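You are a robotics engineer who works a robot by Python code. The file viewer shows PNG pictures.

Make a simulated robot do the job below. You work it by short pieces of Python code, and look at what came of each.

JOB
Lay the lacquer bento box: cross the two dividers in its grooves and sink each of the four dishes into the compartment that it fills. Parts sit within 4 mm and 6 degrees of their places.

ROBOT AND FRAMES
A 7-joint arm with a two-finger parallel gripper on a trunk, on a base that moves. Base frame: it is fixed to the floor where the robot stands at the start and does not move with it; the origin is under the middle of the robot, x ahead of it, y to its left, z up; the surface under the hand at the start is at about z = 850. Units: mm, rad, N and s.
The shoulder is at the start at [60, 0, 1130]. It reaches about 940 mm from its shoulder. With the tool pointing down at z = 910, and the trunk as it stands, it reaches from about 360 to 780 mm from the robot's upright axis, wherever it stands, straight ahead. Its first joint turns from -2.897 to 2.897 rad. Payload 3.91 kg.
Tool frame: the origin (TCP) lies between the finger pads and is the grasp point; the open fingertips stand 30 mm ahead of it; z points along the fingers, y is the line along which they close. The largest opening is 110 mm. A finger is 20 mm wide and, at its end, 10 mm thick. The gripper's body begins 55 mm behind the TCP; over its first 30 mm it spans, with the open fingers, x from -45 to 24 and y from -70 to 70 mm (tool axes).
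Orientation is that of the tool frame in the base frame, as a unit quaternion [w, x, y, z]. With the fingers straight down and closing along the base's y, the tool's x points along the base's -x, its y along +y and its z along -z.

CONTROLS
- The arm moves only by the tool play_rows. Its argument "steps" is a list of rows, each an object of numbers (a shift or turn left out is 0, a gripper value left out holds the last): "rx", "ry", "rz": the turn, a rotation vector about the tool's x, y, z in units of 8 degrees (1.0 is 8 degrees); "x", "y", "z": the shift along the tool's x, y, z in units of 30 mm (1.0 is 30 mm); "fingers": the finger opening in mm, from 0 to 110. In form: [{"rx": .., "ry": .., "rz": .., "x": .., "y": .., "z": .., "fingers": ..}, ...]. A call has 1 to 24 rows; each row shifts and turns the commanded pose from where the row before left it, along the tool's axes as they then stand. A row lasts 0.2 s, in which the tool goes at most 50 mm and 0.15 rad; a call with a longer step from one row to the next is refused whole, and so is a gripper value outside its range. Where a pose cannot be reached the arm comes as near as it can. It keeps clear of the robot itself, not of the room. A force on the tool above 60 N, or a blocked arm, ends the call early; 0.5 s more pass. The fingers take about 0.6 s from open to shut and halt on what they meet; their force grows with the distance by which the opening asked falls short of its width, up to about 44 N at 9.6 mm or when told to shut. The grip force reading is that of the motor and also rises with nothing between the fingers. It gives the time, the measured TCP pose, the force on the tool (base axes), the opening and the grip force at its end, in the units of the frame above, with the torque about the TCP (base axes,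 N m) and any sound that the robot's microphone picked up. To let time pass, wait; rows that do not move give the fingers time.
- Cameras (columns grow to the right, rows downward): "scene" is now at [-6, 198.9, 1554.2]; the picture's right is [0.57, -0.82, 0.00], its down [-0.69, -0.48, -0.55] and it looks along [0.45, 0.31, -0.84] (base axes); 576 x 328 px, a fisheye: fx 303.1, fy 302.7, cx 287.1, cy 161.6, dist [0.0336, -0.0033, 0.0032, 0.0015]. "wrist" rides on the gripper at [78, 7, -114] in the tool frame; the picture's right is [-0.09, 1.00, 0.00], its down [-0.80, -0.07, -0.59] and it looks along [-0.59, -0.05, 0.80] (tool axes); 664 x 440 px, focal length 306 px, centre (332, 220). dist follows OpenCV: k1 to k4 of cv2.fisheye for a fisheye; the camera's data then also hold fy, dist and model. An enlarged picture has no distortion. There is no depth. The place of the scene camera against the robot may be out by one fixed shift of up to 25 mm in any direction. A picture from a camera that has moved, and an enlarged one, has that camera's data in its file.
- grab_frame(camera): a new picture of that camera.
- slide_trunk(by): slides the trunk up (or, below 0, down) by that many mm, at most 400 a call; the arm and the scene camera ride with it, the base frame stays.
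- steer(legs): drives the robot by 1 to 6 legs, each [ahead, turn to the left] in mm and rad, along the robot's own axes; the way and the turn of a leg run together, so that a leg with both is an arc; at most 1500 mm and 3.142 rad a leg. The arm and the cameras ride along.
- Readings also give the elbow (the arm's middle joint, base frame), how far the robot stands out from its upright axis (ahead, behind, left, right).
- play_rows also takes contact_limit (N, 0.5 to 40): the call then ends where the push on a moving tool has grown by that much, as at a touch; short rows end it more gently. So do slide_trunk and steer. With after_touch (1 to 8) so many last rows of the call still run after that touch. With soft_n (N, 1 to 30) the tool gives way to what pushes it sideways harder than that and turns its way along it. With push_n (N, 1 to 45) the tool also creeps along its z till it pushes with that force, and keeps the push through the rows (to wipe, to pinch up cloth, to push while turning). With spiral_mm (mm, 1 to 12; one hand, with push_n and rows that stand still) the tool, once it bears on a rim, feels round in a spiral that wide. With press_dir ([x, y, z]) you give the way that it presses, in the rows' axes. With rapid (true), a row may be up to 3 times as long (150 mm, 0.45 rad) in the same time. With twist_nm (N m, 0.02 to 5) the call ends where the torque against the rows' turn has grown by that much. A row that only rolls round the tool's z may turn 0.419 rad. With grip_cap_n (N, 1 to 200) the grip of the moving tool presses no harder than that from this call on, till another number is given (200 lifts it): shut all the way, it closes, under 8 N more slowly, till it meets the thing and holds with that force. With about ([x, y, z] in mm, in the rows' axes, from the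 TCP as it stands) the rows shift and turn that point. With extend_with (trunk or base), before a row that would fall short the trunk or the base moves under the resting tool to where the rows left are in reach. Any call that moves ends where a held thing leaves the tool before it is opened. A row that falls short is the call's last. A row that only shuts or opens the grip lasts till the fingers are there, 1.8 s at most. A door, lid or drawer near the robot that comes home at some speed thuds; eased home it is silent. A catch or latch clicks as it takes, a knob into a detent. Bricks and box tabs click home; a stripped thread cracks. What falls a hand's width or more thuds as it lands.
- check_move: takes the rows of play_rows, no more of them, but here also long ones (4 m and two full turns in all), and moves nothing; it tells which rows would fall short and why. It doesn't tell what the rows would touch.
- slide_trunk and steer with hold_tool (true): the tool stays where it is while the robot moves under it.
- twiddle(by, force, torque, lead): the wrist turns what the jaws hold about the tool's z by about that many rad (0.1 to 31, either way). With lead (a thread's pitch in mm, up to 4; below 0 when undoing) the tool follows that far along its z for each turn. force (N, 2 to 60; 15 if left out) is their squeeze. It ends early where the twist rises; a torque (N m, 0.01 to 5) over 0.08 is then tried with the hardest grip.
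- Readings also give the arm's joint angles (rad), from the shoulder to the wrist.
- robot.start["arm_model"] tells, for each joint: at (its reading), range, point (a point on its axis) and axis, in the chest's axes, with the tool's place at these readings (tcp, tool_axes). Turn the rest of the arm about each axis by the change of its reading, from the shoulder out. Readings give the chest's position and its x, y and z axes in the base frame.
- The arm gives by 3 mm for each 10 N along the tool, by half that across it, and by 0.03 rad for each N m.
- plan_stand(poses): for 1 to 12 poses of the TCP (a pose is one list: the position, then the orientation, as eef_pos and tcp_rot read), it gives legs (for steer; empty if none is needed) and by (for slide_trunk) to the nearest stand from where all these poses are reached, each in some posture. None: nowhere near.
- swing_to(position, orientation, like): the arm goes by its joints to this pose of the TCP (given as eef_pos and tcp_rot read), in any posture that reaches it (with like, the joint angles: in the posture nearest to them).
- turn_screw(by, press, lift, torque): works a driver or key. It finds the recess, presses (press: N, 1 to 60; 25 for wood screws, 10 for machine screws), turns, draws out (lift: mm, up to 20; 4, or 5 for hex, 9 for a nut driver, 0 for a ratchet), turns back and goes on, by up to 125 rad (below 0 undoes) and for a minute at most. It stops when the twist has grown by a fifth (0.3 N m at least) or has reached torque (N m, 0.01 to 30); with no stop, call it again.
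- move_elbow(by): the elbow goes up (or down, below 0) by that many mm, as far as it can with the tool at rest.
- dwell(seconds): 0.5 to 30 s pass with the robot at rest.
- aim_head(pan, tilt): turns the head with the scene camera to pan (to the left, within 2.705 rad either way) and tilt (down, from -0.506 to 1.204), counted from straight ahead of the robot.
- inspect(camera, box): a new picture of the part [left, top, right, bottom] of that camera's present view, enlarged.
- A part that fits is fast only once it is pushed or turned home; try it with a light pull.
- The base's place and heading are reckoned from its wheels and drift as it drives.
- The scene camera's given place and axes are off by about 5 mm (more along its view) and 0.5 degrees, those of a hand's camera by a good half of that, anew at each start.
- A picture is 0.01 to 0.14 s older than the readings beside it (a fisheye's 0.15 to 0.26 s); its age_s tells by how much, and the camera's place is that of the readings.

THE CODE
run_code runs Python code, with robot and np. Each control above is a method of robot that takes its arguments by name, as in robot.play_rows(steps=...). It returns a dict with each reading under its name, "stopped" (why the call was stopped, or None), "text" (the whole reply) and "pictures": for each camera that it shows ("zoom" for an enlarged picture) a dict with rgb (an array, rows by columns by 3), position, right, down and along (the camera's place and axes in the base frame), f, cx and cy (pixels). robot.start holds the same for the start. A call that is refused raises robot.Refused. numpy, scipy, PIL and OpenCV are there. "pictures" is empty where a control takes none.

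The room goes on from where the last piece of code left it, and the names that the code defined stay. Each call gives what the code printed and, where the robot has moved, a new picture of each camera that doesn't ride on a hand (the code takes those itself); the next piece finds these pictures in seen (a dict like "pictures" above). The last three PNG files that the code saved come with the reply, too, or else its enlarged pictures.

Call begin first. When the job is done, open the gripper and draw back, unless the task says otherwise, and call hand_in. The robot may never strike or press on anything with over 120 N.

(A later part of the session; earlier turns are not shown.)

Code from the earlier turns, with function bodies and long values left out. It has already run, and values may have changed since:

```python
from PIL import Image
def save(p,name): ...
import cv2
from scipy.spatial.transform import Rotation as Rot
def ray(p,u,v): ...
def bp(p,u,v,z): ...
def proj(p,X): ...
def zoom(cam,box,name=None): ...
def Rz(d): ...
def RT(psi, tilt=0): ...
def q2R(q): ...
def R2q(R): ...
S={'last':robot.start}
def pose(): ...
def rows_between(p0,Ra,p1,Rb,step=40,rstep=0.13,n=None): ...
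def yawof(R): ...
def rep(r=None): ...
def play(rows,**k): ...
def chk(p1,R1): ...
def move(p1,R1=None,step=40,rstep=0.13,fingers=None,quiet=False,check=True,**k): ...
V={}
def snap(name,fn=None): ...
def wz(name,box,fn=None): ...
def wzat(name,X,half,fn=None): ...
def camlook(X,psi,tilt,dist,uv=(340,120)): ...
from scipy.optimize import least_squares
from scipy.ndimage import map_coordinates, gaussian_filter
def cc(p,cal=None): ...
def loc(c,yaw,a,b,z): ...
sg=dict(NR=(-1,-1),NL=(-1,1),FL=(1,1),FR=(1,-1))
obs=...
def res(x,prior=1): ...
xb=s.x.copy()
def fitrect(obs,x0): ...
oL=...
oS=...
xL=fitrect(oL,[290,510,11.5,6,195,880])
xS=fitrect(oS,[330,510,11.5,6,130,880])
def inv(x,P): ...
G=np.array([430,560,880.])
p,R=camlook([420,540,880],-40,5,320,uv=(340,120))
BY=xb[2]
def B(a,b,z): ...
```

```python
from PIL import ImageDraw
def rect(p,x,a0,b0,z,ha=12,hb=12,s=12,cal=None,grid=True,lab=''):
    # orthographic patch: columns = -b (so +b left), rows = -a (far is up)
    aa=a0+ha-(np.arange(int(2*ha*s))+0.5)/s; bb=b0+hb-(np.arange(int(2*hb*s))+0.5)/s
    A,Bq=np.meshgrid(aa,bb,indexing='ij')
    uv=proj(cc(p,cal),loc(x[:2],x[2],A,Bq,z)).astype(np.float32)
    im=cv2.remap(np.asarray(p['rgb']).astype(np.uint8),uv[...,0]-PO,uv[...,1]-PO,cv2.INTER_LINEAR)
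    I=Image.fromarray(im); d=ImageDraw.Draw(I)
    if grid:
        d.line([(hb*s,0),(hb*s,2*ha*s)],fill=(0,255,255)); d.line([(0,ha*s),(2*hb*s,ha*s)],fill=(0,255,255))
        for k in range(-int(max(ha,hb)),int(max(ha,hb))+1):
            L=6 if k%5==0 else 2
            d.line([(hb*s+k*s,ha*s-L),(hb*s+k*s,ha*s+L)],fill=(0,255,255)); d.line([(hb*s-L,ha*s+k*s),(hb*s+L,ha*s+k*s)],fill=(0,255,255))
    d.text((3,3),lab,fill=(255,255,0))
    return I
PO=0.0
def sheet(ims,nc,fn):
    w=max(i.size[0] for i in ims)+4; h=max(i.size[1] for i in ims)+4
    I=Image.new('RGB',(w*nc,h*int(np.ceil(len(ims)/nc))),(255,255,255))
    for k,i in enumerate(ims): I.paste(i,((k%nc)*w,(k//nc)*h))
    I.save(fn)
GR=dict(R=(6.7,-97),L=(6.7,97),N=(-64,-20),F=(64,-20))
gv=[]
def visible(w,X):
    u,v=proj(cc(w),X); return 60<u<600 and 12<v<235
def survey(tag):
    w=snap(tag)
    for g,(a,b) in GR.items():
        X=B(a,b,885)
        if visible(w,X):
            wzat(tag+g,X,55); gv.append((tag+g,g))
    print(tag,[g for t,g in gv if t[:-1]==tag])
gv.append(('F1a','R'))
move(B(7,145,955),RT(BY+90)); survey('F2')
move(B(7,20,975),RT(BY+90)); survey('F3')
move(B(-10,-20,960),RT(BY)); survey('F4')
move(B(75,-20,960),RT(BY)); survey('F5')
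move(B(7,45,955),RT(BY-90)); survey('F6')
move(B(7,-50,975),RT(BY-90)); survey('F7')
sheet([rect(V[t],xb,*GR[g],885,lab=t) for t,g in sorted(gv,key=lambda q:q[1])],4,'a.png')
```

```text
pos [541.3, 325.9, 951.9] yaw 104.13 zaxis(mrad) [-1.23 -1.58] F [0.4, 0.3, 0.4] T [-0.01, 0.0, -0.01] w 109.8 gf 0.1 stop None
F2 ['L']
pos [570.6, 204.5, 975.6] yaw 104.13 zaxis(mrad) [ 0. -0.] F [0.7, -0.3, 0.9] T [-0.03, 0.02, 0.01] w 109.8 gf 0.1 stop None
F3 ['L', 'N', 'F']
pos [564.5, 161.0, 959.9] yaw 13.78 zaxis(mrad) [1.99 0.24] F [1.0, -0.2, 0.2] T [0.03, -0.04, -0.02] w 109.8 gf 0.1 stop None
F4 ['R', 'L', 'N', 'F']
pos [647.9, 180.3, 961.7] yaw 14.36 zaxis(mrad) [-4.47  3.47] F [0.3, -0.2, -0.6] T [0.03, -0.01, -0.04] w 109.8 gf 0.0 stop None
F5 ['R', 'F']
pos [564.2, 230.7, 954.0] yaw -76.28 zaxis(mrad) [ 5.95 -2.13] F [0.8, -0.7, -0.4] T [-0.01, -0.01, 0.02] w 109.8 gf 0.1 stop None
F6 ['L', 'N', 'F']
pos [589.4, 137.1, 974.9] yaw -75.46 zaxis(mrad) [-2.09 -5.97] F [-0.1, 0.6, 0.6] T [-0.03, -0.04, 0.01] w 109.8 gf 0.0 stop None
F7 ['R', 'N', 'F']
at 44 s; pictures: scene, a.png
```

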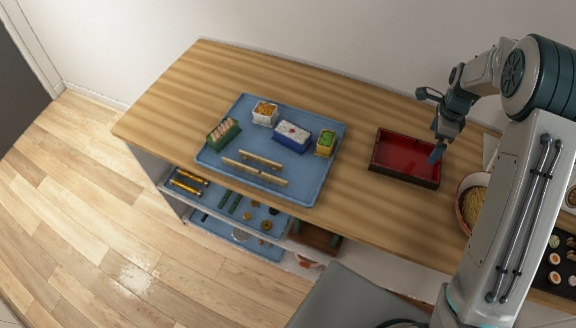

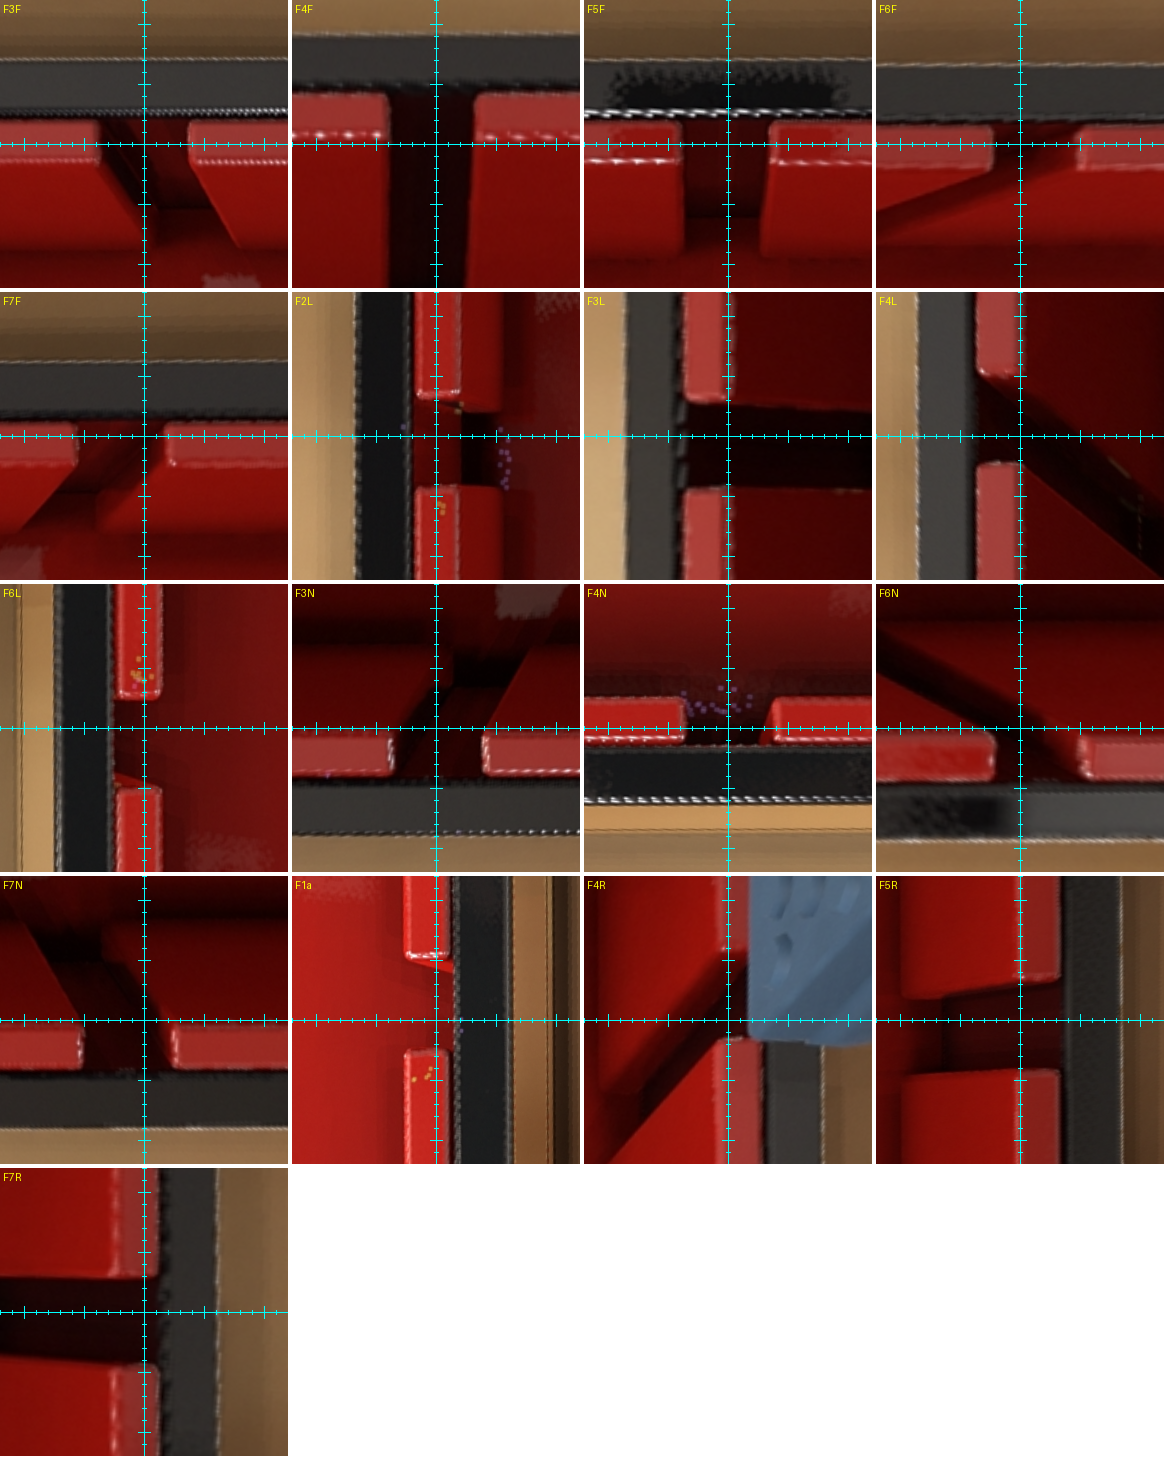

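```python
def gray(p): return cv2.cvtColor(np.asarray(p['rgb']).astype(np.uint8),cv2.COLOR_RGB2GRAY).astype(np.float32)
box=[250,40,420,153]
ref=wz('t0',box); X=B(6.7,-97,885)
u0=proj(cc(ref),X); print(u0,ref['f'])
def shift(a,b,u,h=50):
    u=np.round(u).astype(int); A=gray(a)[u[1]-h:u[1]+h,u[0]-h:u[0]+h]; Bq=gray(b)
    W=np.array([[1,0,u[0]-h],[0,1,u[1]-h]],np.float32)
    m=cv2.matchTemplate(Bq,A,cv2.TM_CCOEFF_NORMED); j,i=np.unravel_index(m.argmax(),m.shape); W[0,2]=i;W[1,2]=j
    _,W=cv2.findTransformECC(A,Bq,W,cv2.MOTION_TRANSLATION); return np.array([W[0,2]-(u[0]-h),W[1,2]-(u[1]-h)])
mmpp=np.linalg.norm(X-ref['position'])/ref['f']
rep()
for k,rows in enumerate([[{}],[{}],[{'x':0.3},{'x':-0.3}],[{'x':-0.3},{'x':0.3}],[{'y':0.3},{'y':-0.3}],[{'y':-0.3},{'y':0.3}],[{'z':-0.3},{'z':0.3}],[{'z':0.3},{'z':-0.3}],[{'rz':0.5},{'rz':-0.5}],[{'rz':-0.5},{'rz':0.5}],[{}]]):
    rows=[dict(x=0.0,**{}) if not q else q for q in rows]
    r=play(rows); z=wz('t',box)
    print(rows[0],r['eef_pos'],'yaw %.2f'%yawof(pose()[1]),'img',shift(ref,z,u0)*mmpp,'pred',(proj(cc(z),X)-u0)*mmpp, r['joint angles'])
```

```text
[339.99 592.62] 1192.3
pos [589.4, 137.1, 974.9] yaw -75.46 zaxis(mrad) [-2.09 -5.97] F [-0.1, 0.6, 0.6] T [-0.03, -0.04, 0.01] w 109.8 gf 0.0 stop None
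Traceback (most recent call last):
  File "code14", line 16, in <module>
    print(rows[0],r['eef_pos'],'yaw %.2f'%yawof(pose()[1]),'img',shift(ref,z,u0)*mmpp,'pred',(proj(cc(z),X)-u0)*mmpp, r['joint angles'])
                                                                 ~~~~~^^^^^^^^^^
  File "code14", line 9, in shift
    m=cv2.matchTemplate(Bq,A,cv2.TM_CCOEFF_NORMED); j,i=np.unravel_index(m.argmax(),m.shape); W[0,2]=i;W[1,2]=j
cv2.error: OpenCV(4.12.0) /io/opencv/modules/imgproc/src/templmatch.cpp:587: error: (-215:Assertion failed) corr.rows <= img.rows + templ.rows - 1 && corr.cols <= img.cols + templ.cols - 1 in function 'crossCorr'
at 45 s; pictures: scene, 128_zoom.png, 130_zoom.png
```

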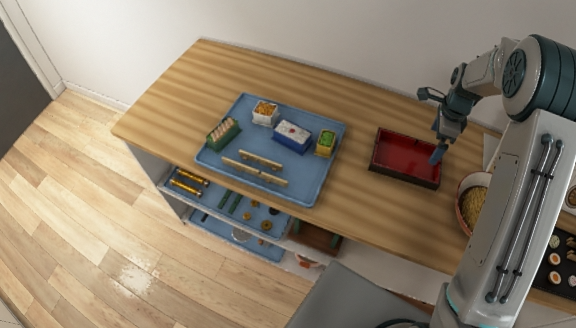

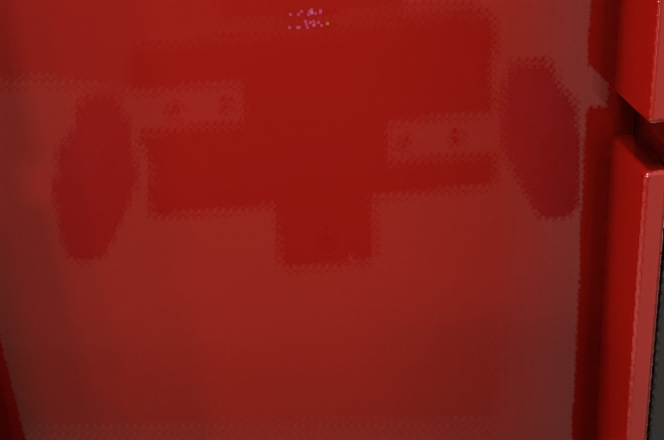

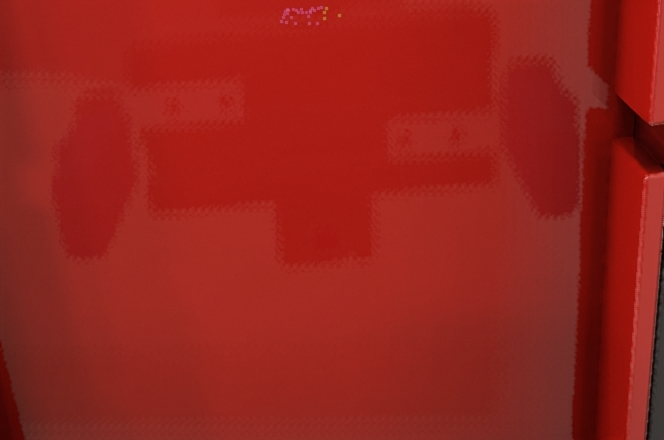

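```python
u,v=proj(cc(snap('_')),X); box=[int(u-85),int(v-75),int(u+85),int(v+38)]
ref=wz('t0',box,'a.png')
u0=proj(cc(ref),X); print(u0,ref['f'])
mmpp=np.linalg.norm(X-ref['position'])/ref['f']
rep()
for k,rows in enumerate([[{}],[{}],[{'x':0.3},{'x':-0.3}],[{'x':-0.3},{'x':0.3}],[{'y':0.3},{'y':-0.3}],[{'y':-0.3},{'y':0.3}],[{'z':-0.3},{'z':0.3}],[{'z':0.3},{'z':-0.3}],[{'rz':0.5},{'rz':-0.5}],[{'rz':-0.5},{'rz':0.5}],[{}]]):
    rows=[dict(x=0.0,**{}) if not q else q for q in rows]
    r=play(rows); z=wz('t',box)
    print(rows[0],r['eef_pos'],'yaw %.2f'%yawof(pose()[1]),pose()[1][:2,2]*1000,'img',shift(ref,z,u0)*mmpp,'pred',(proj(cc(z),X)-u0)*mmpp, r['joint angles'])
```

```text
[332.39 294.07] 1192.3
pos [589.5, 136.7, 974.8] yaw -75.46 zaxis(mrad) [-2.09 -5.97] F [-0.3, -0.2, 0.1] T [0.03, -0.01, 0.0] w 109.8 gf 0.0 stop None
{'x': 0.0} [589.4, 136.8, 974.8] yaw -75.46 [-2.09 -5.97] img [-0.03  0.17] pred [-0.02  0.06] [-0.326, 0.693, -0.099, 1.66, 0.08, 0.796, 1.511]
{'x': 0.0} [589.4, 136.9, 974.8] yaw -75.46 [-0.87 -4.39] img [0.   0.23] pred [-0.06  0.15] [-0.326, 0.693, -0.099, 1.66, 0.08, 0.796, 1.511]
{'x': 0.3} [589.7, 136.7, 974.5] yaw -75.46 [-2.09 -5.97] img [-0.35 -0.1 ] pred [-0.29  0.12] [-0.326, 0.693, -0.099, 1.658, 0.082, 0.796, 1.51]
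{'x': -0.3} [589.1, 138.0, 974.3] yaw -75.46 [-3.31 -7.55] img [-0.34  1.21] pred [-1.97  0.72] [-0.33, 0.693, -0.101, 1.658, 0.082, 0.798, 1.513]
{'y': 0.3} [588.3, 137.5, 975.4] yaw -75.46 [-2.09 -5.97] img [ 0.26 -0.58] pred [-3.06 -0.91] [-0.328, 0.691, -0.103, 1.66, 0.082, 0.798, 1.51]
{'y': -0.3} [589.3, 138.9, 976.9] yaw -75.46 [-3.31 -7.55] img [-0.45 -0.12] pred [-2.15 -0.86] [-0.33, 0.691, -0.103, 1.658, 0.084, 0.801, 1.511]
{'z': -0.3} [589.5, 138.1, 975.1] yaw -75.46 [-2.09 -5.97] img [-0.34  0.74] pred [-1.9   0.77] [-0.332, 0.693, -0.105, 1.658, 0.084, 0.799, 1.51]
{'z': 0.3} [589.4, 138.0, 974.9] yaw -75.46 [-2.09 -5.97] img [0.41 0.34] pred [-1.79  0.73] [-0.332, 0.691, -0.105, 1.66, 0.086, 0.798, 1.51]
{'rz': 0.5} [588.7, 137.5, 975.3] yaw -75.78 [-0.53 -7.19] img [ 0.03 -0.01] pred [-0.58 -0.47] [-0.312, 0.693, -0.079, 1.658, 0.061, 0.796, 1.531]
{'rz': -0.5} [588.2, 138.0, 975.8] yaw -75.21 [-3.3  -7.56] img [-0.19 -0.17] pred [-1.48 -1.05] [-0.312, 0.691, -0.079, 1.66, 0.059, 0.798, 1.522]
{'x': 0.0} [588.2, 138.0, 975.8] yaw -75.21 [-3.3  -7.56] img [-0.01 -0.13] pred [-1.46 -0.99] [-0.312, 0.691, -0.079, 1.66, 0.061, 0.798, 1.522]
at 52 s; pictures: scene, a.png
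```

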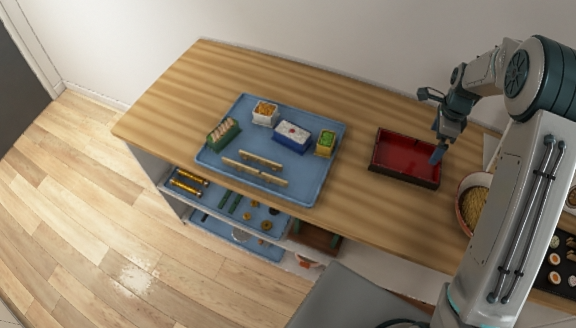

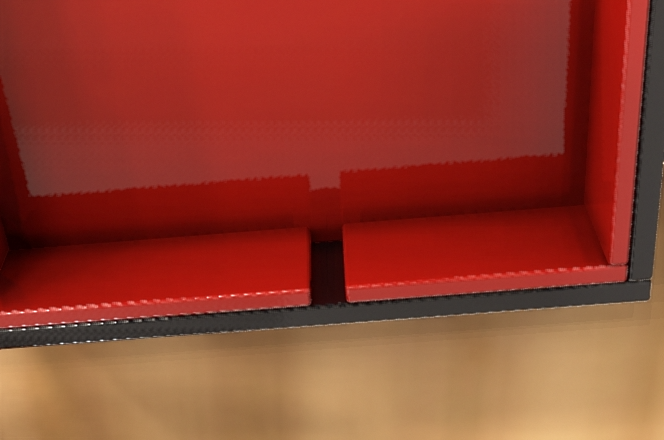

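```python
gm=dict(F3F=(0.2,-0.04),F4F=(2.4,0.33),F5F=(0.17,0.17),F6F=(-0.3,-1.25),F7F=(-0.7,1.9),F2L=(-0.54,-0.17),F3L=(-0.75,1.7),F4L=(1.33,1.75),F6L=(-1.25,0.37),F3N=(-2.2,-0.17),F4N=(0.67,-0.12),F6N=(-2.4,-1.37),F7N=(-2.2,1.37),F1a=(1.33,0.75),F4R=(2.2,-1.0),F5R=(-0.33,-1.5),F7R=(-0.67,0.7))
gobs=[]
for t,g in gv:
    da,db=gm[t]; gobs.append((t,g,proj(cc(V[t]),B(GR[g][0]+da,GR[g][1]+db,885))))
views=sorted(set([o[0][:2] for o in obs+gobs+oL+oS]))
def pert(p,cal,e):
    c=cc(p,cal); Rm=Rot.from_rotvec(np.radians(e[3:])).as_matrix()
    c['position']=p['tp']+Rm@(c['position']-p['tp'])+e[:3]
    for k in ('right','down','along'): c[k]=Rm@c[k]
    return c
def res2(x):
    bx=x[:6]; cal=x[6:12]; ga,gb,zl=x[12:15]; xl=x[15:21]; xs=x[21:27]; E=dict(zip(views,x[27:].reshape(-1,6))); r=[]
    for v,c,u_,v_ in obs:
        r+=list((proj(pert(V[v],cal,E[v]),loc(bx[:2],bx[2],sg[c][0]*bx[3]/2,sg[c][1]*bx[4]/2,bx[5]))-[u_,v_])/0.8)
    for O,q in ((oL,xl),(oS,xs)):
        for v,c,u_,v_ in O:
            r+=list((proj(pert(V[v],cal,E[v]),loc(q[:2],q[2],sg[c][0]*q[3]/2,sg[c][1]*q[4]/2,q[5]))-[u_,v_])/0.9)
    P=dict(R=(ga,-bx[4]/2+7),L=(ga,bx[4]/2-7),N=(-bx[3]/2+7,gb),F=(bx[3]/2-7,gb))
    for t,g,uv in gobs:
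        r+=list((proj(pert(V[t],cal,E[t[:2]]),loc(bx[:2],bx[2],*P[g],bx[5]-zl))-uv)/1.5)
    e=x[27:].reshape(-1,6)
    return np.r_[r,cal[:3]/2.0,cal[3:]/0.25,(zl-0.5)/1,(e[:,:3]/0.7).ravel(),(e[:,3:]/0.15).ravel()]
s=least_squares(res2,np.r_[xb,6.7,-20,0.5,xL,xS,np.zeros(6*len(views))])
sd=np.sqrt(np.diag(np.linalg.inv(s.jac.T@s.jac)))
print(np.sum(s.fun**2),len(s.fun)-len(s.x))
for n,a,b in (('box',0,6),('cal',6,12),('groove',12,15),('L',15,21),('S',21,27)): print(n,s.x[a:b],sd[a:b])
print(s.x[27:].reshape(-1,6))
```

```text
47.761704251060024 90
box [568.73 183.69  14.48 140.96 206.58 885.02] [0.26 0.26 0.17 0.55 0.78 1.74]
cal [-0.2   0.48  0.83 -0.18  0.26  0.06] [0.55 1.03 1.28 0.12 0.13 0.16]
groove [  6.93 -19.71  -0.81] [0.15 0.18 0.53]
L [282.31 515.29  11.27   6.07 193.78 886.72] [0.58 0.58 0.2  0.22 1.85 2.93]
S [321.06 523.06  11.27   5.75 128.63 886.62] [0.5  0.6  0.22 0.23 1.23 2.92]
[[ 0.36 -0.45 -0.25 -0.03 -0.04  0.09]
 [-0.33  0.08  0.43  0.01  0.07  0.07]
 [ 0.18  0.26  0.34  0.06 -0.01 -0.04]
 [-0.65  0.    0.3   0.04  0.06  0.09]
 [-0.05  0.31 -0.17  0.05  0.01 -0.  ]
 [ 0.16 -0.02 -0.85 -0.01 -0.03  0.1 ]
 [-0.27 -0.13 -0.12 -0.04  0.03 -0.24]
 [ 0.11  0.15  0.98  0.06  0.    0.14]
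 [-0.28  0.05  0.01  0.    0.01 -0.01]
 [ 0.3  -0.25 -0.05 -0.01 -0.02  0.01]
 [ 0.67  0.85 -0.68  0.08 -0.06  0.02]
 [-0.68 -0.32  0.2   0.04  0.05 -0.1 ]
 [-0.28  0.31 -0.36  0.04  0.01 -0.02]
 [ 0.11 -0.26 -0.07 -0.01 -0.02  0.01]
 [ 0.65 -0.59  0.31 -0.04 -0.07 -0.08]]
at 52 s; pictures: none, as the robot has not moved
```

```python
x=s.x; xb0=xb.copy(); xb=x[:6].copy(); CAL=x[6:12].copy(); GA,GB=x[12:14]; xL=x[15:21].copy(); xS=x[21:27].copy(); BY=xb[2]
EV=dict(zip(views,x[27:].reshape(-1,6)))
def hitplane(p,u,v,x,a=None,b=None):
    o,d=ray(p,u,v); t=np.radians(x[2])
    n=np.array([np.cos(t),np.sin(t),0]) if a is not None else np.array([-np.sin(t),np.cos(t),0])
    k=a if a is not None else b
    P=o+d*(k+n[:2]@x[:2]-n@o)/(n@d); return np.r_[inv(x,P),P[2]]
p=pert(V['D3b'],CAL,EV['D3'])
print('long top',hitplane(p,281,316,xL,a=3),'bottom',hitplane(p,303,265,xL,a=3))
print('short top',hitplane(p,279,115,xS,a=3),'bottom',hitplane(p,299,73,xS,a=3))
print('holder',[hitplane(p,u,v,xL,a=3.3) for u,v in [(446,192),(486,165)]])
p=cc(V['t0']); print('box liner',hitplane(p,309,289,xb,b=-94.3),hitplane(p,308,229,xb,b=-94.3))
p=cc(V['E2']); print('box outer',hitplane(p,52,171,xb,b=103.3),hitplane(p,71,161,xb,b=103.3))
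CMD=list(pose())
def go(p1=None,R1=None,step=40,rstep=0.13,fingers=None,quiet=False,check=True,gain=0.3,**k):
    p0,Ra=CMD; p1=p0.copy() if p1 is None else np.array(p1,float)
    if R1 is None: R1=Ra
    rows=rows_between(p0,Ra,p1,R1,step,rstep)
    if fingers is not None:
        for q in rows: q['fingers']=fingers
    for i in range(0,len(rows),24):
        if check:
            t=robot.check_move(steps=rows[i:i+24])['text']
            if 'every row is in reach' not in t: print('CHECK',t); raise RuntimeError('reach')
        r=play(rows[i:i+24],**k)
        if r['stopped']: break
    pm,Rm=pose()
    if r['stopped']: CMD[:]=[pm,Rm]
    else:
        CMD[:]=[p1+gain*(pm-p1),R1@Rot.from_rotvec(gain*Rot.from_matrix(R1.T@Rm).as_rotvec()).as_matrix()]
    if not quiet: print('d',pm-p1,end=' '); rep()
    return r
def grip(w,n=1,**k):
    r=play([{'fingers':w}]*n,**k); rep(); return r
def Lp(a,b,z): return loc(xL[:2],xL[2],a,b,z)
def Sp(a,b,z): return loc(xS[:2],xS[2],a,b,z)
go(B(0,30,1010),RT(BY))
go(Lp(0,-35,1000),RT(xL[2]+90),fingers=36)
go(Lp(0,-35,940))
snap('G1','a.png'); zoom('scene',[215,125,305,200],'b.png')
```

```text
long top [  3.    97.05 886.29] bottom [  3.    96.44 860.98]
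short top [  3.    63.99 887.83] bottom [  3.    65.44 859.76]
holder [array([  3.3 ,  49.94, 870.08]), array([  3.3 ,  38.5 , 867.95])]
box liner [  2.68 -94.3  885.85] [  2.43 -94.3  861.52]
box outer [ 70.73 103.3  882.16] [ 70.12 103.3  853.73]
d [ 1.67 -1.64  0.2 ] pos [562.9, 211.1, 1010.2] yaw 14.36 zaxis(mrad) [-0.25  1.98] F [-0.4, -0.9, -0.6] T [0.04, 0.03, 0.0] w 109.8 gf 0.0 stop None
d [0.75 0.94 0.  ] pos [289.9, 481.9, 1000.0] yaw 101.03 zaxis(mrad) [ 4.36 -1.  ] F [-0.6, 0.8, 0.2] T [-0.04, 0.0, 0.01] w 36.1 gf 0.1 stop None
d [ 0.75 -0.96 -0.1 ] pos [289.9, 480.0, 939.9] yaw 100.96 zaxis(mrad) [4.09 1.81] F [-0.2, -0.4, 0.2] T [0.0, 0.03, -0.01] w 36.1 gf 0.0 stop None
at 58 s; pictures: scene, a.png, b.png
```

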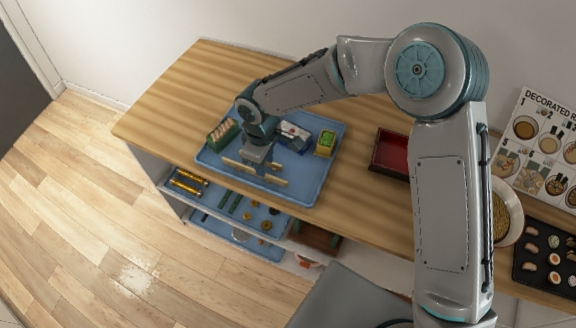

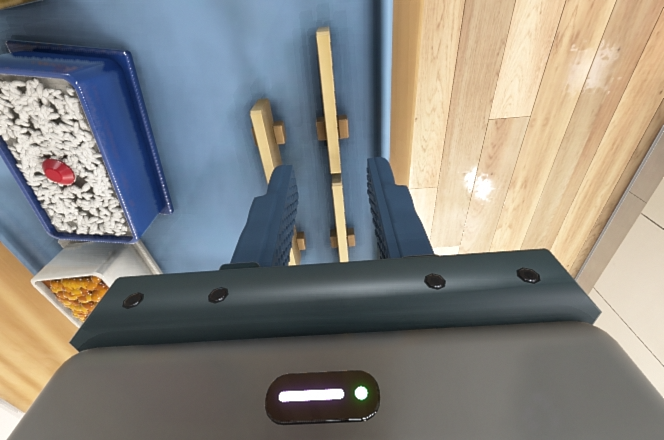

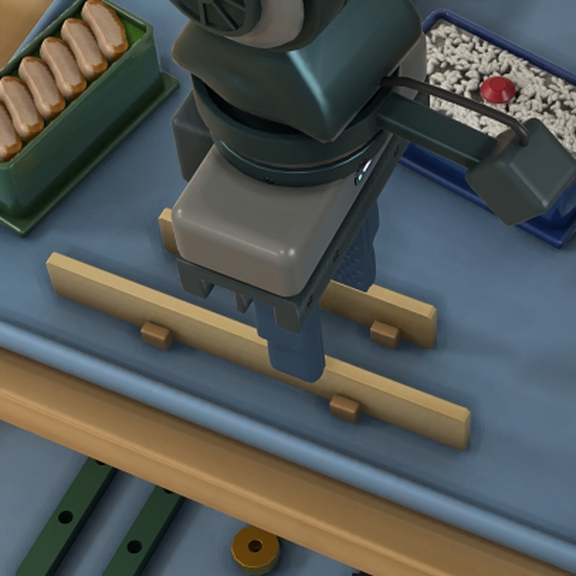

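```python
full=[p for p in V.values() if abs(p['f']-306.2)<0.1]
Am=np.mean([p['tR'].T@np.stack([p['right'],p['down'],p['along']],1) for p in full],0); U,_,Vt=np.linalg.svd(Am); Am=U@Vt
pm=np.mean([p['tR'].T@(p['position']-p['tp']) for p in full],0); print(pm,Am*100)
def ct(p,cal=None):
    return cc(dict(position=pm,right=Am[:,0],down=Am[:,1],along=Am[:,2],f=p['f'],cx=p['cx'],cy=p['cy']),cal)
def cw(p,P=None):
    # camera in the base frame from a given tool pose (default: tracked)
    tp,tR=P if P is not None else p.get('cmd',(p['tp'],p['tR'])); c=ct(p)
    c['position']=tp+tR@c['position']
    for k in ('right','down','along'): c[k]=tR@c[k]
    return c
_snap=snap;_wz=wz
def snap(name,fn=None):
    w=_snap(name,fn); w['cmd']=(CMD[0].copy(),CMD[1].copy()); return w
def wz(name,box,fn=None):
    w=_wz(name,box,fn); w['cmd']=(CMD[0].copy(),CMD[1].copy()); return w
print(ct(V['G1']))
wz('G1a',[255,125,420,235],'a.png'); wz('G1b',[235,10,400,120],'b.png')
```

```text
[  78.29    6.82 -113.01] [[ -8.77 -80.11 -59.2 ]
 [ 99.61  -7.05  -5.21]
 [ -0.   -59.43  80.42]]
{'position': array([  77.43,    6.54, -112.62]), 'right': array([-0.09,  1.  , -0.  ]), 'down': array([-0.8 , -0.07, -0.6 ]), 'along': array([-0.59, -0.05,  0.8 ]), 'f': 306.2, 'cx': 332.0, 'cy': 220.0}
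at 58 s; pictures: a.png, b.png
```

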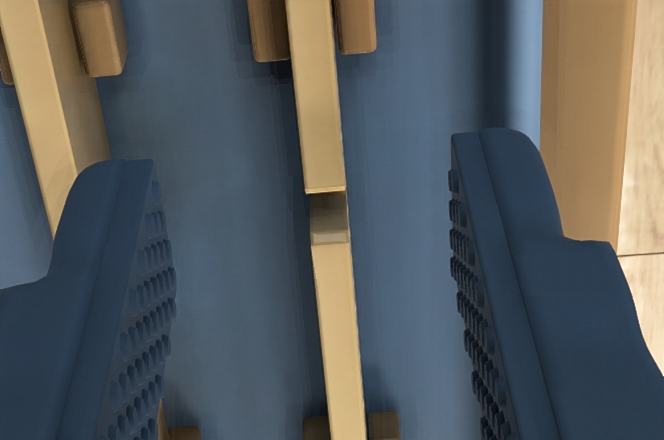

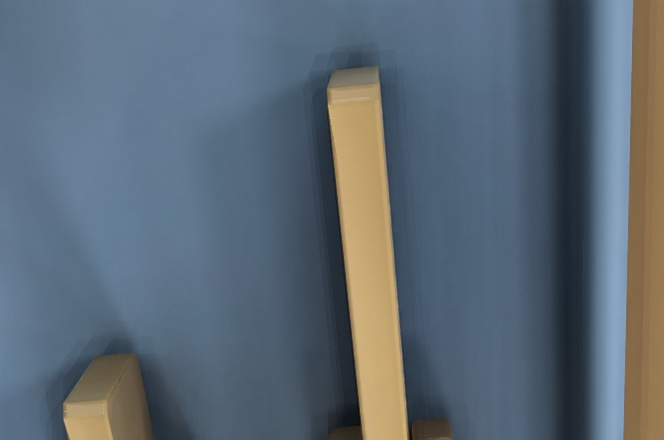

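```python
a=ct(V['G1a']); b=ct(V['G1b'])
print('tips',bp(a,153,159,30),bp(a,452,134,30), bp(ct(V['box1']),221,171,30),bp(ct(V['box1']),443,152,30))
zt=CMD[0][2]-886.5
for p,pts in ((b,[(328,100),(382,95),(361,438),(408,438)]),(a,[(305,190),(345,188),(312,245),(351,243),(332,438),(366,438)])):
    for u,v in pts: print(bp(p,u,v,zt))
print('end bottom',bp(b,332,70,zt+26),bp(b,378,66,zt+26))
print(CMD[0],yawof(CMD[1]),CMD[1][:2,2]*1000)
```

```text
tips [  8.54 -18.94  30.  ] [ 8.66 19.23 30.  ] [  8.29 -56.51  30.  ] [ 8.87 56.84 30.  ]
[62.03 -1.33 53.47]
[61.99  4.98 53.47]
[22.41 -1.45 53.47]
[21.86  4.91 53.47]
[-9.93 -1.04 53.47]
[-10.12   5.02  53.47]
[-19.59  -0.8   53.47]
[-19.77   5.3   53.47]
[-58.71  -0.61  53.47]
[-59.24   5.32  53.47]
end bottom [62.99 -1.64 79.47] [62.91  4.51 79.47]
[289.37 480.67 939.97] 101.1273413000688 [2.14 0.34]
at 58 s; pictures: none, as the robot has not moved
```

```python
def rel(x=0,y=0,z=0,rz=0,rx=0,ry=0,**k):
    p0,Ra=CMD; return go(p0+Ra@np.array([x,y,z],float),Ra@Rot.from_rotvec(np.radians([rx,ry,rz])).as_matrix(),**k)
p=CMD[0]+CMD[1]@[0,1.9,0]; p[2]=925
go(p,RT(101.35),fingers=24)
p=CMD[0].copy(); p[2]=903
go(p,contact_limit=4,step=10)
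snap('G2','a.png'); wz('G2a',[255,125,420,235],'b.png'); wz('G2b',[235,10,400,120],'c.png')
```

```text
d [ 0.19  2.49 -0.5 ] pos [287.7, 482.8, 924.5] yaw 101.28 zaxis(mrad) [2.82 0.28] F [-0.1, 0.5, 0.5] T [0.0, -0.02, -0.02] w 24.2 gf 0.0 stop None
d [ 1.83  0.94 -0.3 ] pos [289.4, 482.0, 902.7] yaw 101.28 zaxis(mrad) [2.82 0.28] F [0.3, -0.4, 0.0] T [0.0, 0.0, -0.02] w 24.2 gf 0.1 stop None
at 60 s; pictures: scene, a.png, b.png, c.png
```

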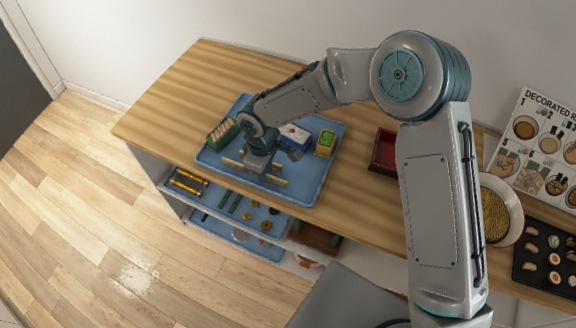

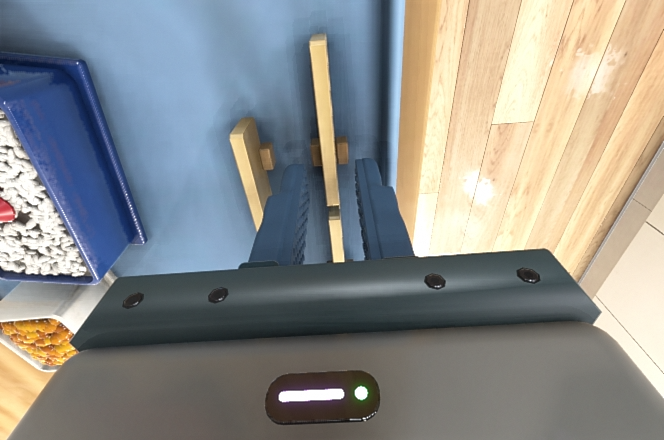

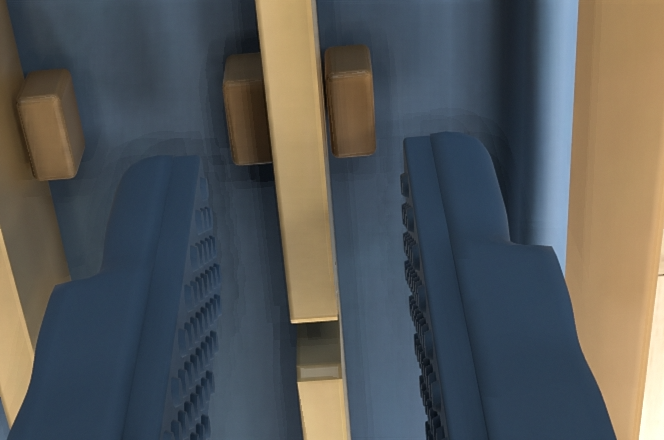

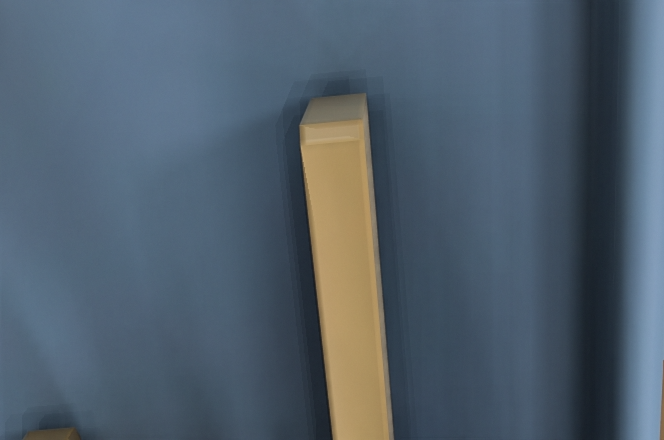

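```python
a=ct(V['G2a']); b=ct(V['G2b'])
for zt in (14.5,16.5,18.5):
    print(zt,[bp(p,u,v,zt)[:2] for p,u,v in [(b,301,146),(b,369,141),(a,290,322),(a,339,319),(a,298,381),(a,343,379)]])
print('end bottom',bp(b,309,98,42.5),bp(b,367,94,42.5), 'chamfer',bp(b,300,126,18.5),bp(b,368,120,18.5))
grip(0,grip_cap_n=30)
r=robot.dwell(seconds=0.5); S['last']=r; rep()
wz('G3a',[255,125,420,235],'b.png'); wz('G3b',[235,10,400,120],'c.png')
```

```text
14.5 [array([62.28, -2.35]), array([62.14,  3.85]), array([-7.63, -2.75]), array([-7.72,  3.38]), array([-16.87,  -2.6 ]), array([-17.07,   3.22])]
16.5 [array([62.04, -2.49]), array([61.9 ,  3.81]), array([-8.96, -2.9 ]), array([-9.06,  3.33]), array([-18.35,  -2.74]), array([-18.55,   3.17])]
18.5 [array([61.8 , -2.63]), array([61.66,  3.77]), array([-10.3 ,  -3.05]), array([-10.4 ,   3.28]), array([-19.84,  -2.89]), array([-20.04,   3.12])]
end bottom [63.41 -2.85 42.5 ] [63.24  3.47 42.5 ] chamfer [63.43 -2.51 18.5 ] [63.37  3.84 18.5 ]
pos [289.9, 482.1, 903.0] yaw 101.28 zaxis(mrad) [2.82 0.28] F [0.1, -0.5, 1.9] T [0.04, 0.03, 0.01] w 5.1 gf 26.7 stop None
pos [289.9, 482.2, 903.0] yaw 101.28 zaxis(mrad) [2.82 0.28] F [0.2, -0.5, 0.9] T [0.06, -0.04, -0.01] w 5.1 gf 27.3 stop None
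at 62 s; pictures: scene, b.png, c.png
```

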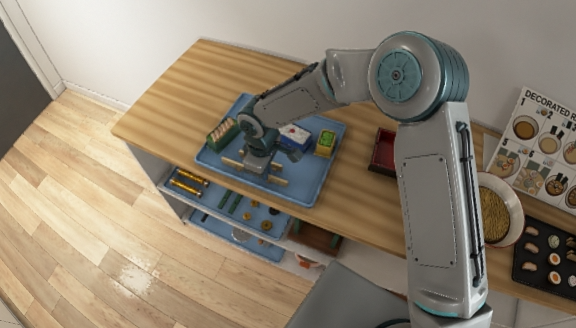

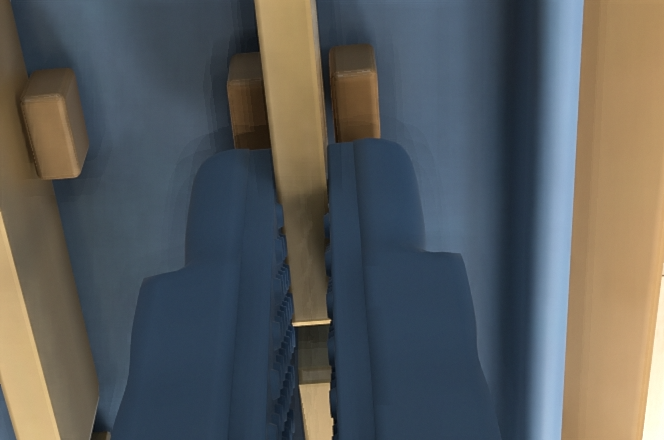

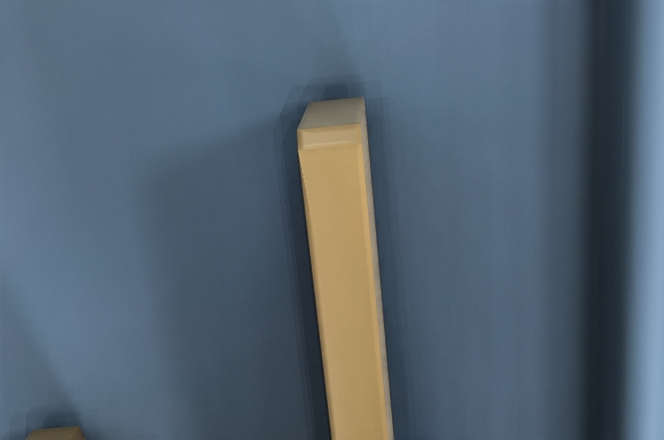

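```python
go(CMD[0]+[0,0,25],contact_limit=6,step=10)
go(CMD[0]+[0,0,75])
wz('G4a',[255,125,420,235]); wz('G4b',[235,10,400,120],'a.png')
zoom('scene',[205,100,325,200],'b.png')
```

```text
d [-0.22  1.76 -0.21] pos [287.9, 483.1, 927.7] yaw 101.28 zaxis(mrad) [2.82 0.28] F [-0.2, 0.2, 0.2] T [0.0, 0.02, 0.03] w 5.1 gf 27.3 stop None
d [-1.45  0.23  0.25] pos [286.6, 482.1, 1003.1] yaw 101.28 zaxis(mrad) [ 1.55 -1.27] F [0.2, 0.3, -1.0] T [-0.05, 0.01, -0.01] w 5.1 gf 27.1 stop None
at 65 s; pictures: scene, a.png, b.png
```

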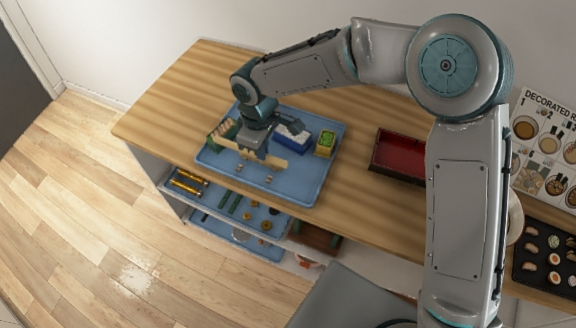

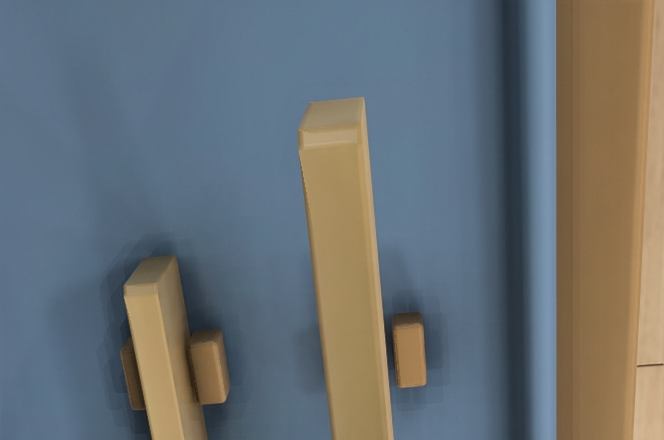

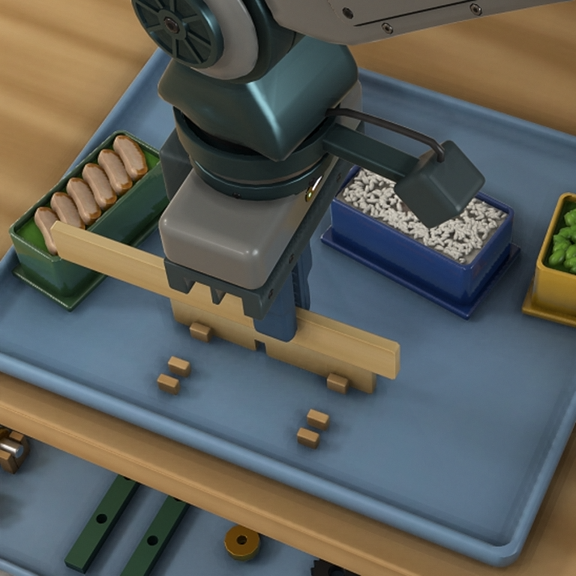

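```python
go(B(GA,-34.3,1000),RT(BY+90))
go(B(GA,-34.3,940))
snap('H1','a.png'); wz('H1w',[150,0,530,252]); wz('H1b',[265,10,375,83],'b.png')
zoom('scene',[360,115,460,200],'c.png')
```

```text
d [ 2.89 -1.61 -2.  ] pos [586.9, 150.6, 998.0] yaw 104.54 zaxis(mrad) [-1.94  4.03] F [-0.4, -0.2, -0.7] T [0.0, -0.02, -0.01] w 5.1 gf 26.8 stop None
d [ 3.29  0.59 -0.5 ] pos [587.3, 152.8, 939.5] yaw 104.54 zaxis(mrad) [-3.16  2.45] F [-0.3, -0.5, -0.6] T [-0.04, -0.02, -0.01] w 5.1 gf 27.7 stop None
at 68 s; pictures: scene, a.png, b.png, c.png
```

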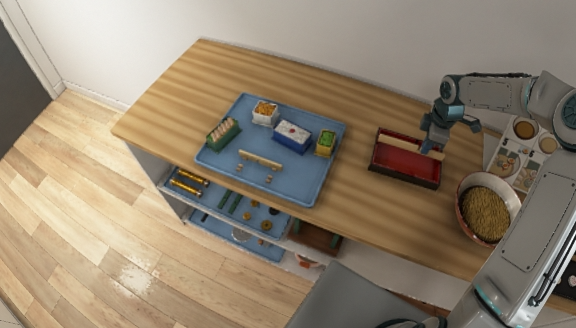

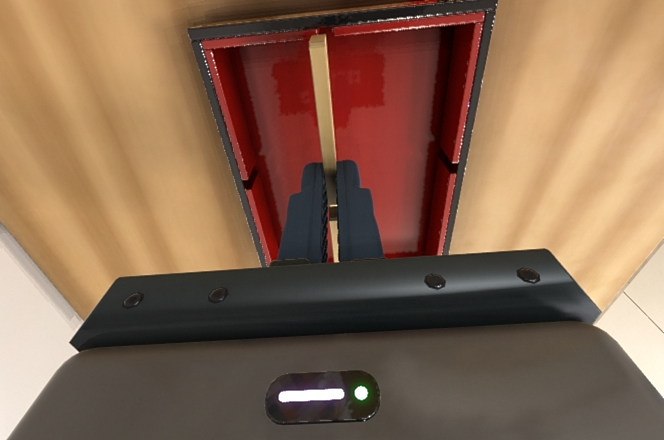

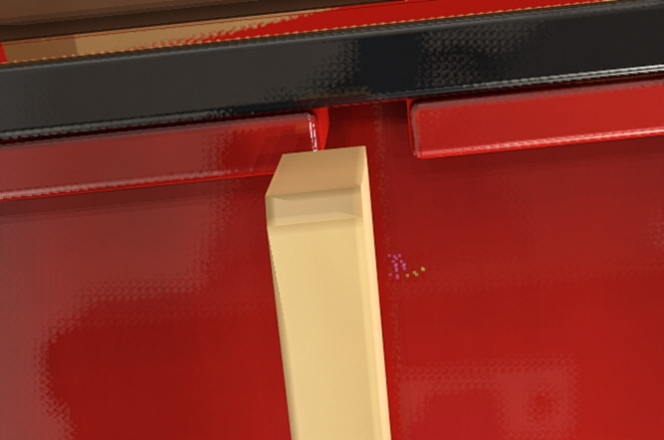

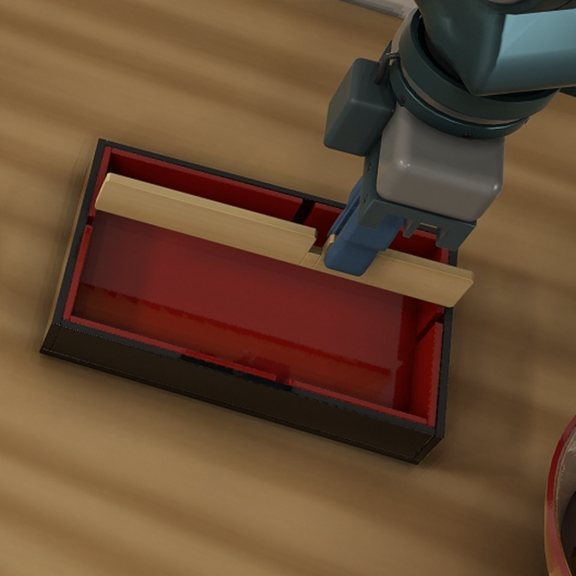

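```python
def feat(p,kind):
    im=np.asarray(p['rgb']).astype(np.float32)
    if kind=='out': return gaussian_filter(im[...,0]-im[...,2],0.7)
    return gaussian_filter(im[...,0]-im[...,1],0.7)
def vpose(ps,P0=None,show=None,verbose=True):
    if not isinstance(ps,list): ps=[ps]
    tp,tR=P0 if P0 is not None else ps[0]['cmd']
    HA,HB,Z=xb[3]/2,xb[4]/2,xb[5]
    def P(e): return tp+e[:3],Rot.from_rotvec(np.radians(e[3:])).as_matrix()@tR
    e=np.zeros(6); Fs=[{k:feat(p,k) for k in('out','in')} for p in ps]
    for rng in (5,2.5,1.5):
        M=[]
        for ip,p in enumerate(ps):
            c=cw(p,P(e)); cl=inv(xb,c['position']); H,W=p['rgb'].shape[:2]
            for ax,sgn in ((0,1),(0,-1),(1,1),(1,-1)):
                h=(HA,HB)[ax]; L=(HB,HA)[ax]-11
                for kind,off in (('out',h),('in',h-5.1)):
                    if kind=='out' and cl[ax]*sgn>h-2: continue
                    for t in np.arange(-L,L,2.0):
                        ds=np.arange(-rng,rng+.01,0.05)
                        o=sgn*(off+ds); X=B(o,t,Z) if ax==0 else B(t,o,Z)
                        uv=proj(c,X)
                        if uv.min()<2 or uv[:,0].max()>W-3 or uv[:,1].max()>H-3: continue
                        f=map_coordinates(Fs[ip][kind],[uv[:,1],uv[:,0]],order=1)
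                        g=np.gradient(gaussian_filter(f,3))*(1 if kind=='out' else -1)
                        k=g.argmax()
                        if k<8 or k>len(ds)-9: continue
                        lo=f[max(0,k-20):k-7].mean() if k>8 else f[0]; hi=f[k+8:k+21].mean()
                        dark,br=(lo,hi) if kind=='out' else (hi,lo)
                        if br-dark<30 or abs(dark)>30: continue
                        M.append((ip,ax,sgn,off,uv[k],kind))
        def res(e):
            r=[]; cs=[cw(p,P(e)) for p in ps]
            for ip,ax,sgn,off,uv,kind in M:
                r.append(inv(xb,bp(cs[ip],uv[0],uv[1],Z))[ax]*sgn-off)
            return np.r_[np.array(r)/0.5,e[:3]/5,e[3:5]/0.3,e[5]/1]
        s=least_squares(res,e,loss='soft_l1',f_scale=1.0); e=s.x
    if verbose:
        r=s.fun[:len(M)]*0.5; keys=sorted(set((m[1],m[2],m[5]) for m in M))
        print('e',e,[(k,sum(1 for m in M if (m[1],m[2],m[5])==k),round(float(np.median([ri for ri,m in zip(r,M) if (m[1],m[2],m[5])==k])),2)) for k in keys])
        q=P(e); print('vision: ab',inv(xb,q[0]),'z %.2f'%q[0][2],'yaw-BY %.2f'%(yawof(q[1])-BY),'tilt',q[1][:2,2]*1000)
    return P(e)
VP=vpose(V['H1w'])
c=cw(V['H1b'],VP)
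print('groove',[inv(xb,bp(c,u,v,885)) for u,v in [(318,115),(411,104),(414,156),(365,103)]])
t=ct(V['H1b'])
print('div bottom end',bp(t,283,154,43),bp(t,366,146,43),'top',bp(t,266,196,19),bp(t,369,187,19),bp(t,290,438,17),bp(t,391,438,17))
t=ct(V['G4a']); save(V['G4a'],'a.png')
```

```text
e [ 1.72  0.89 -1.16  0.06  0.14  0.05] [((0, -1, 'in'), 67, 0.2), ((0, -1, 'out'), 70, -0.2), ((0, 1, 'in'), 61, 0.1), ((0, 1, 'out'), 64, -0.05), ((1, -1, 'in'), 60, -0.0)]
vision: ab [  9.82 -33.94] z 938.69 yaw-BY 90.09 tilt [-3.76  2.56]
groove [array([ 10.27, -98.07]), array([  3.11, -98.18]), array([  3.16, -94.75]), array([  6.61, -98.54])]
div bottom end [62.97 -2.88 43.  ] [62.95  3.17 43.  ] top [63.06 -2.76 19.  ] [62.99  3.66 19.  ] [49.42 -2.85 17.  ] [48.84  3.75 17.  ]
at 68 s; pictures: a.png
```

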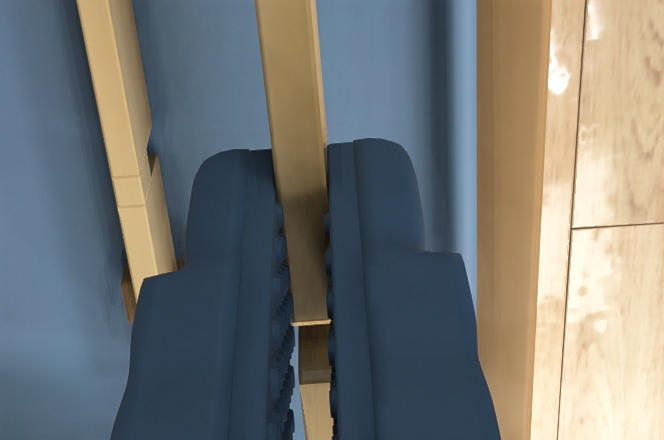

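```python
t=ct(V['G4a'])
print([bp(t,u,v,17.3) for u,v in [(256,1),(318,1),(272,150),(327,145),(292,322),(330,320)]])
t=ct(V['G4b']); print([bp(t,u,v,17.3) for u,v in [(300,152),(368,146),(330,438),(392,438)]])
def servo(tp,tR,VP,**k):
    # move by the difference between the wanted pose and the pose seen by the camera; tilt is left to the tracked pose
    dy=yawof(tR)-yawof(VP[1]); dy=(dy+180)%360-180
    return go(CMD[0]+np.array(tp)-VP[0],Rz(dy)@CMD[1],**k)
servo(B(7.0,-34.4,931),RT(BY+90),VP,step=5,contact_limit=3)
wz('H2w',[150,0,530,252],'a.png'); wz('H2b',[265,10,375,83],'b.png')
VP=vpose(V['H2w'])
zoom('scene',[362,125,417,180],'c.png')
```

```text
[array([32.16, -2.63, 17.3 ]), array([31.58,  4.01, 17.3 ]), array([14.6 , -2.74, 17.3 ]), array([14.67,  3.66, 17.3 ]), array([-9.52, -2.7 , 17.3 ]), array([-9.65,  2.15, 17.3 ])]
[array([61.47, -2.7 , 17.3 ]), array([61.41,  3.66, 17.3 ]), array([34.68, -2.99, 17.3 ]), array([34.11,  3.57, 17.3 ])]
d [ 1.21 -0.04 -1.26] pos [583.6, 151.2, 930.9] yaw 104.54 zaxis(mrad) [-3.16  2.45] F [0.2, 0.7, 0.2] T [-0.02, -0.02, 0.03] w 5.1 gf 27.2 stop None
e [ 0.78 -0.03  0.07  0.05  0.11  0.01] [((0, -1, 'in'), 60, 0.2), ((0, -1, 'out'), 67, -0.15), ((0, 1, 'in'), 57, 0.05), ((0, 1, 'out'), 60, -0.05), ((1, -1, 'in'), 60, 0.0)]
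vision: ab [  6.21 -35.16] z 931.85 yaw-BY 89.99 tilt [-3.73  2.71]
at 69 s; pictures: scene, a.png, b.png, c.png
```

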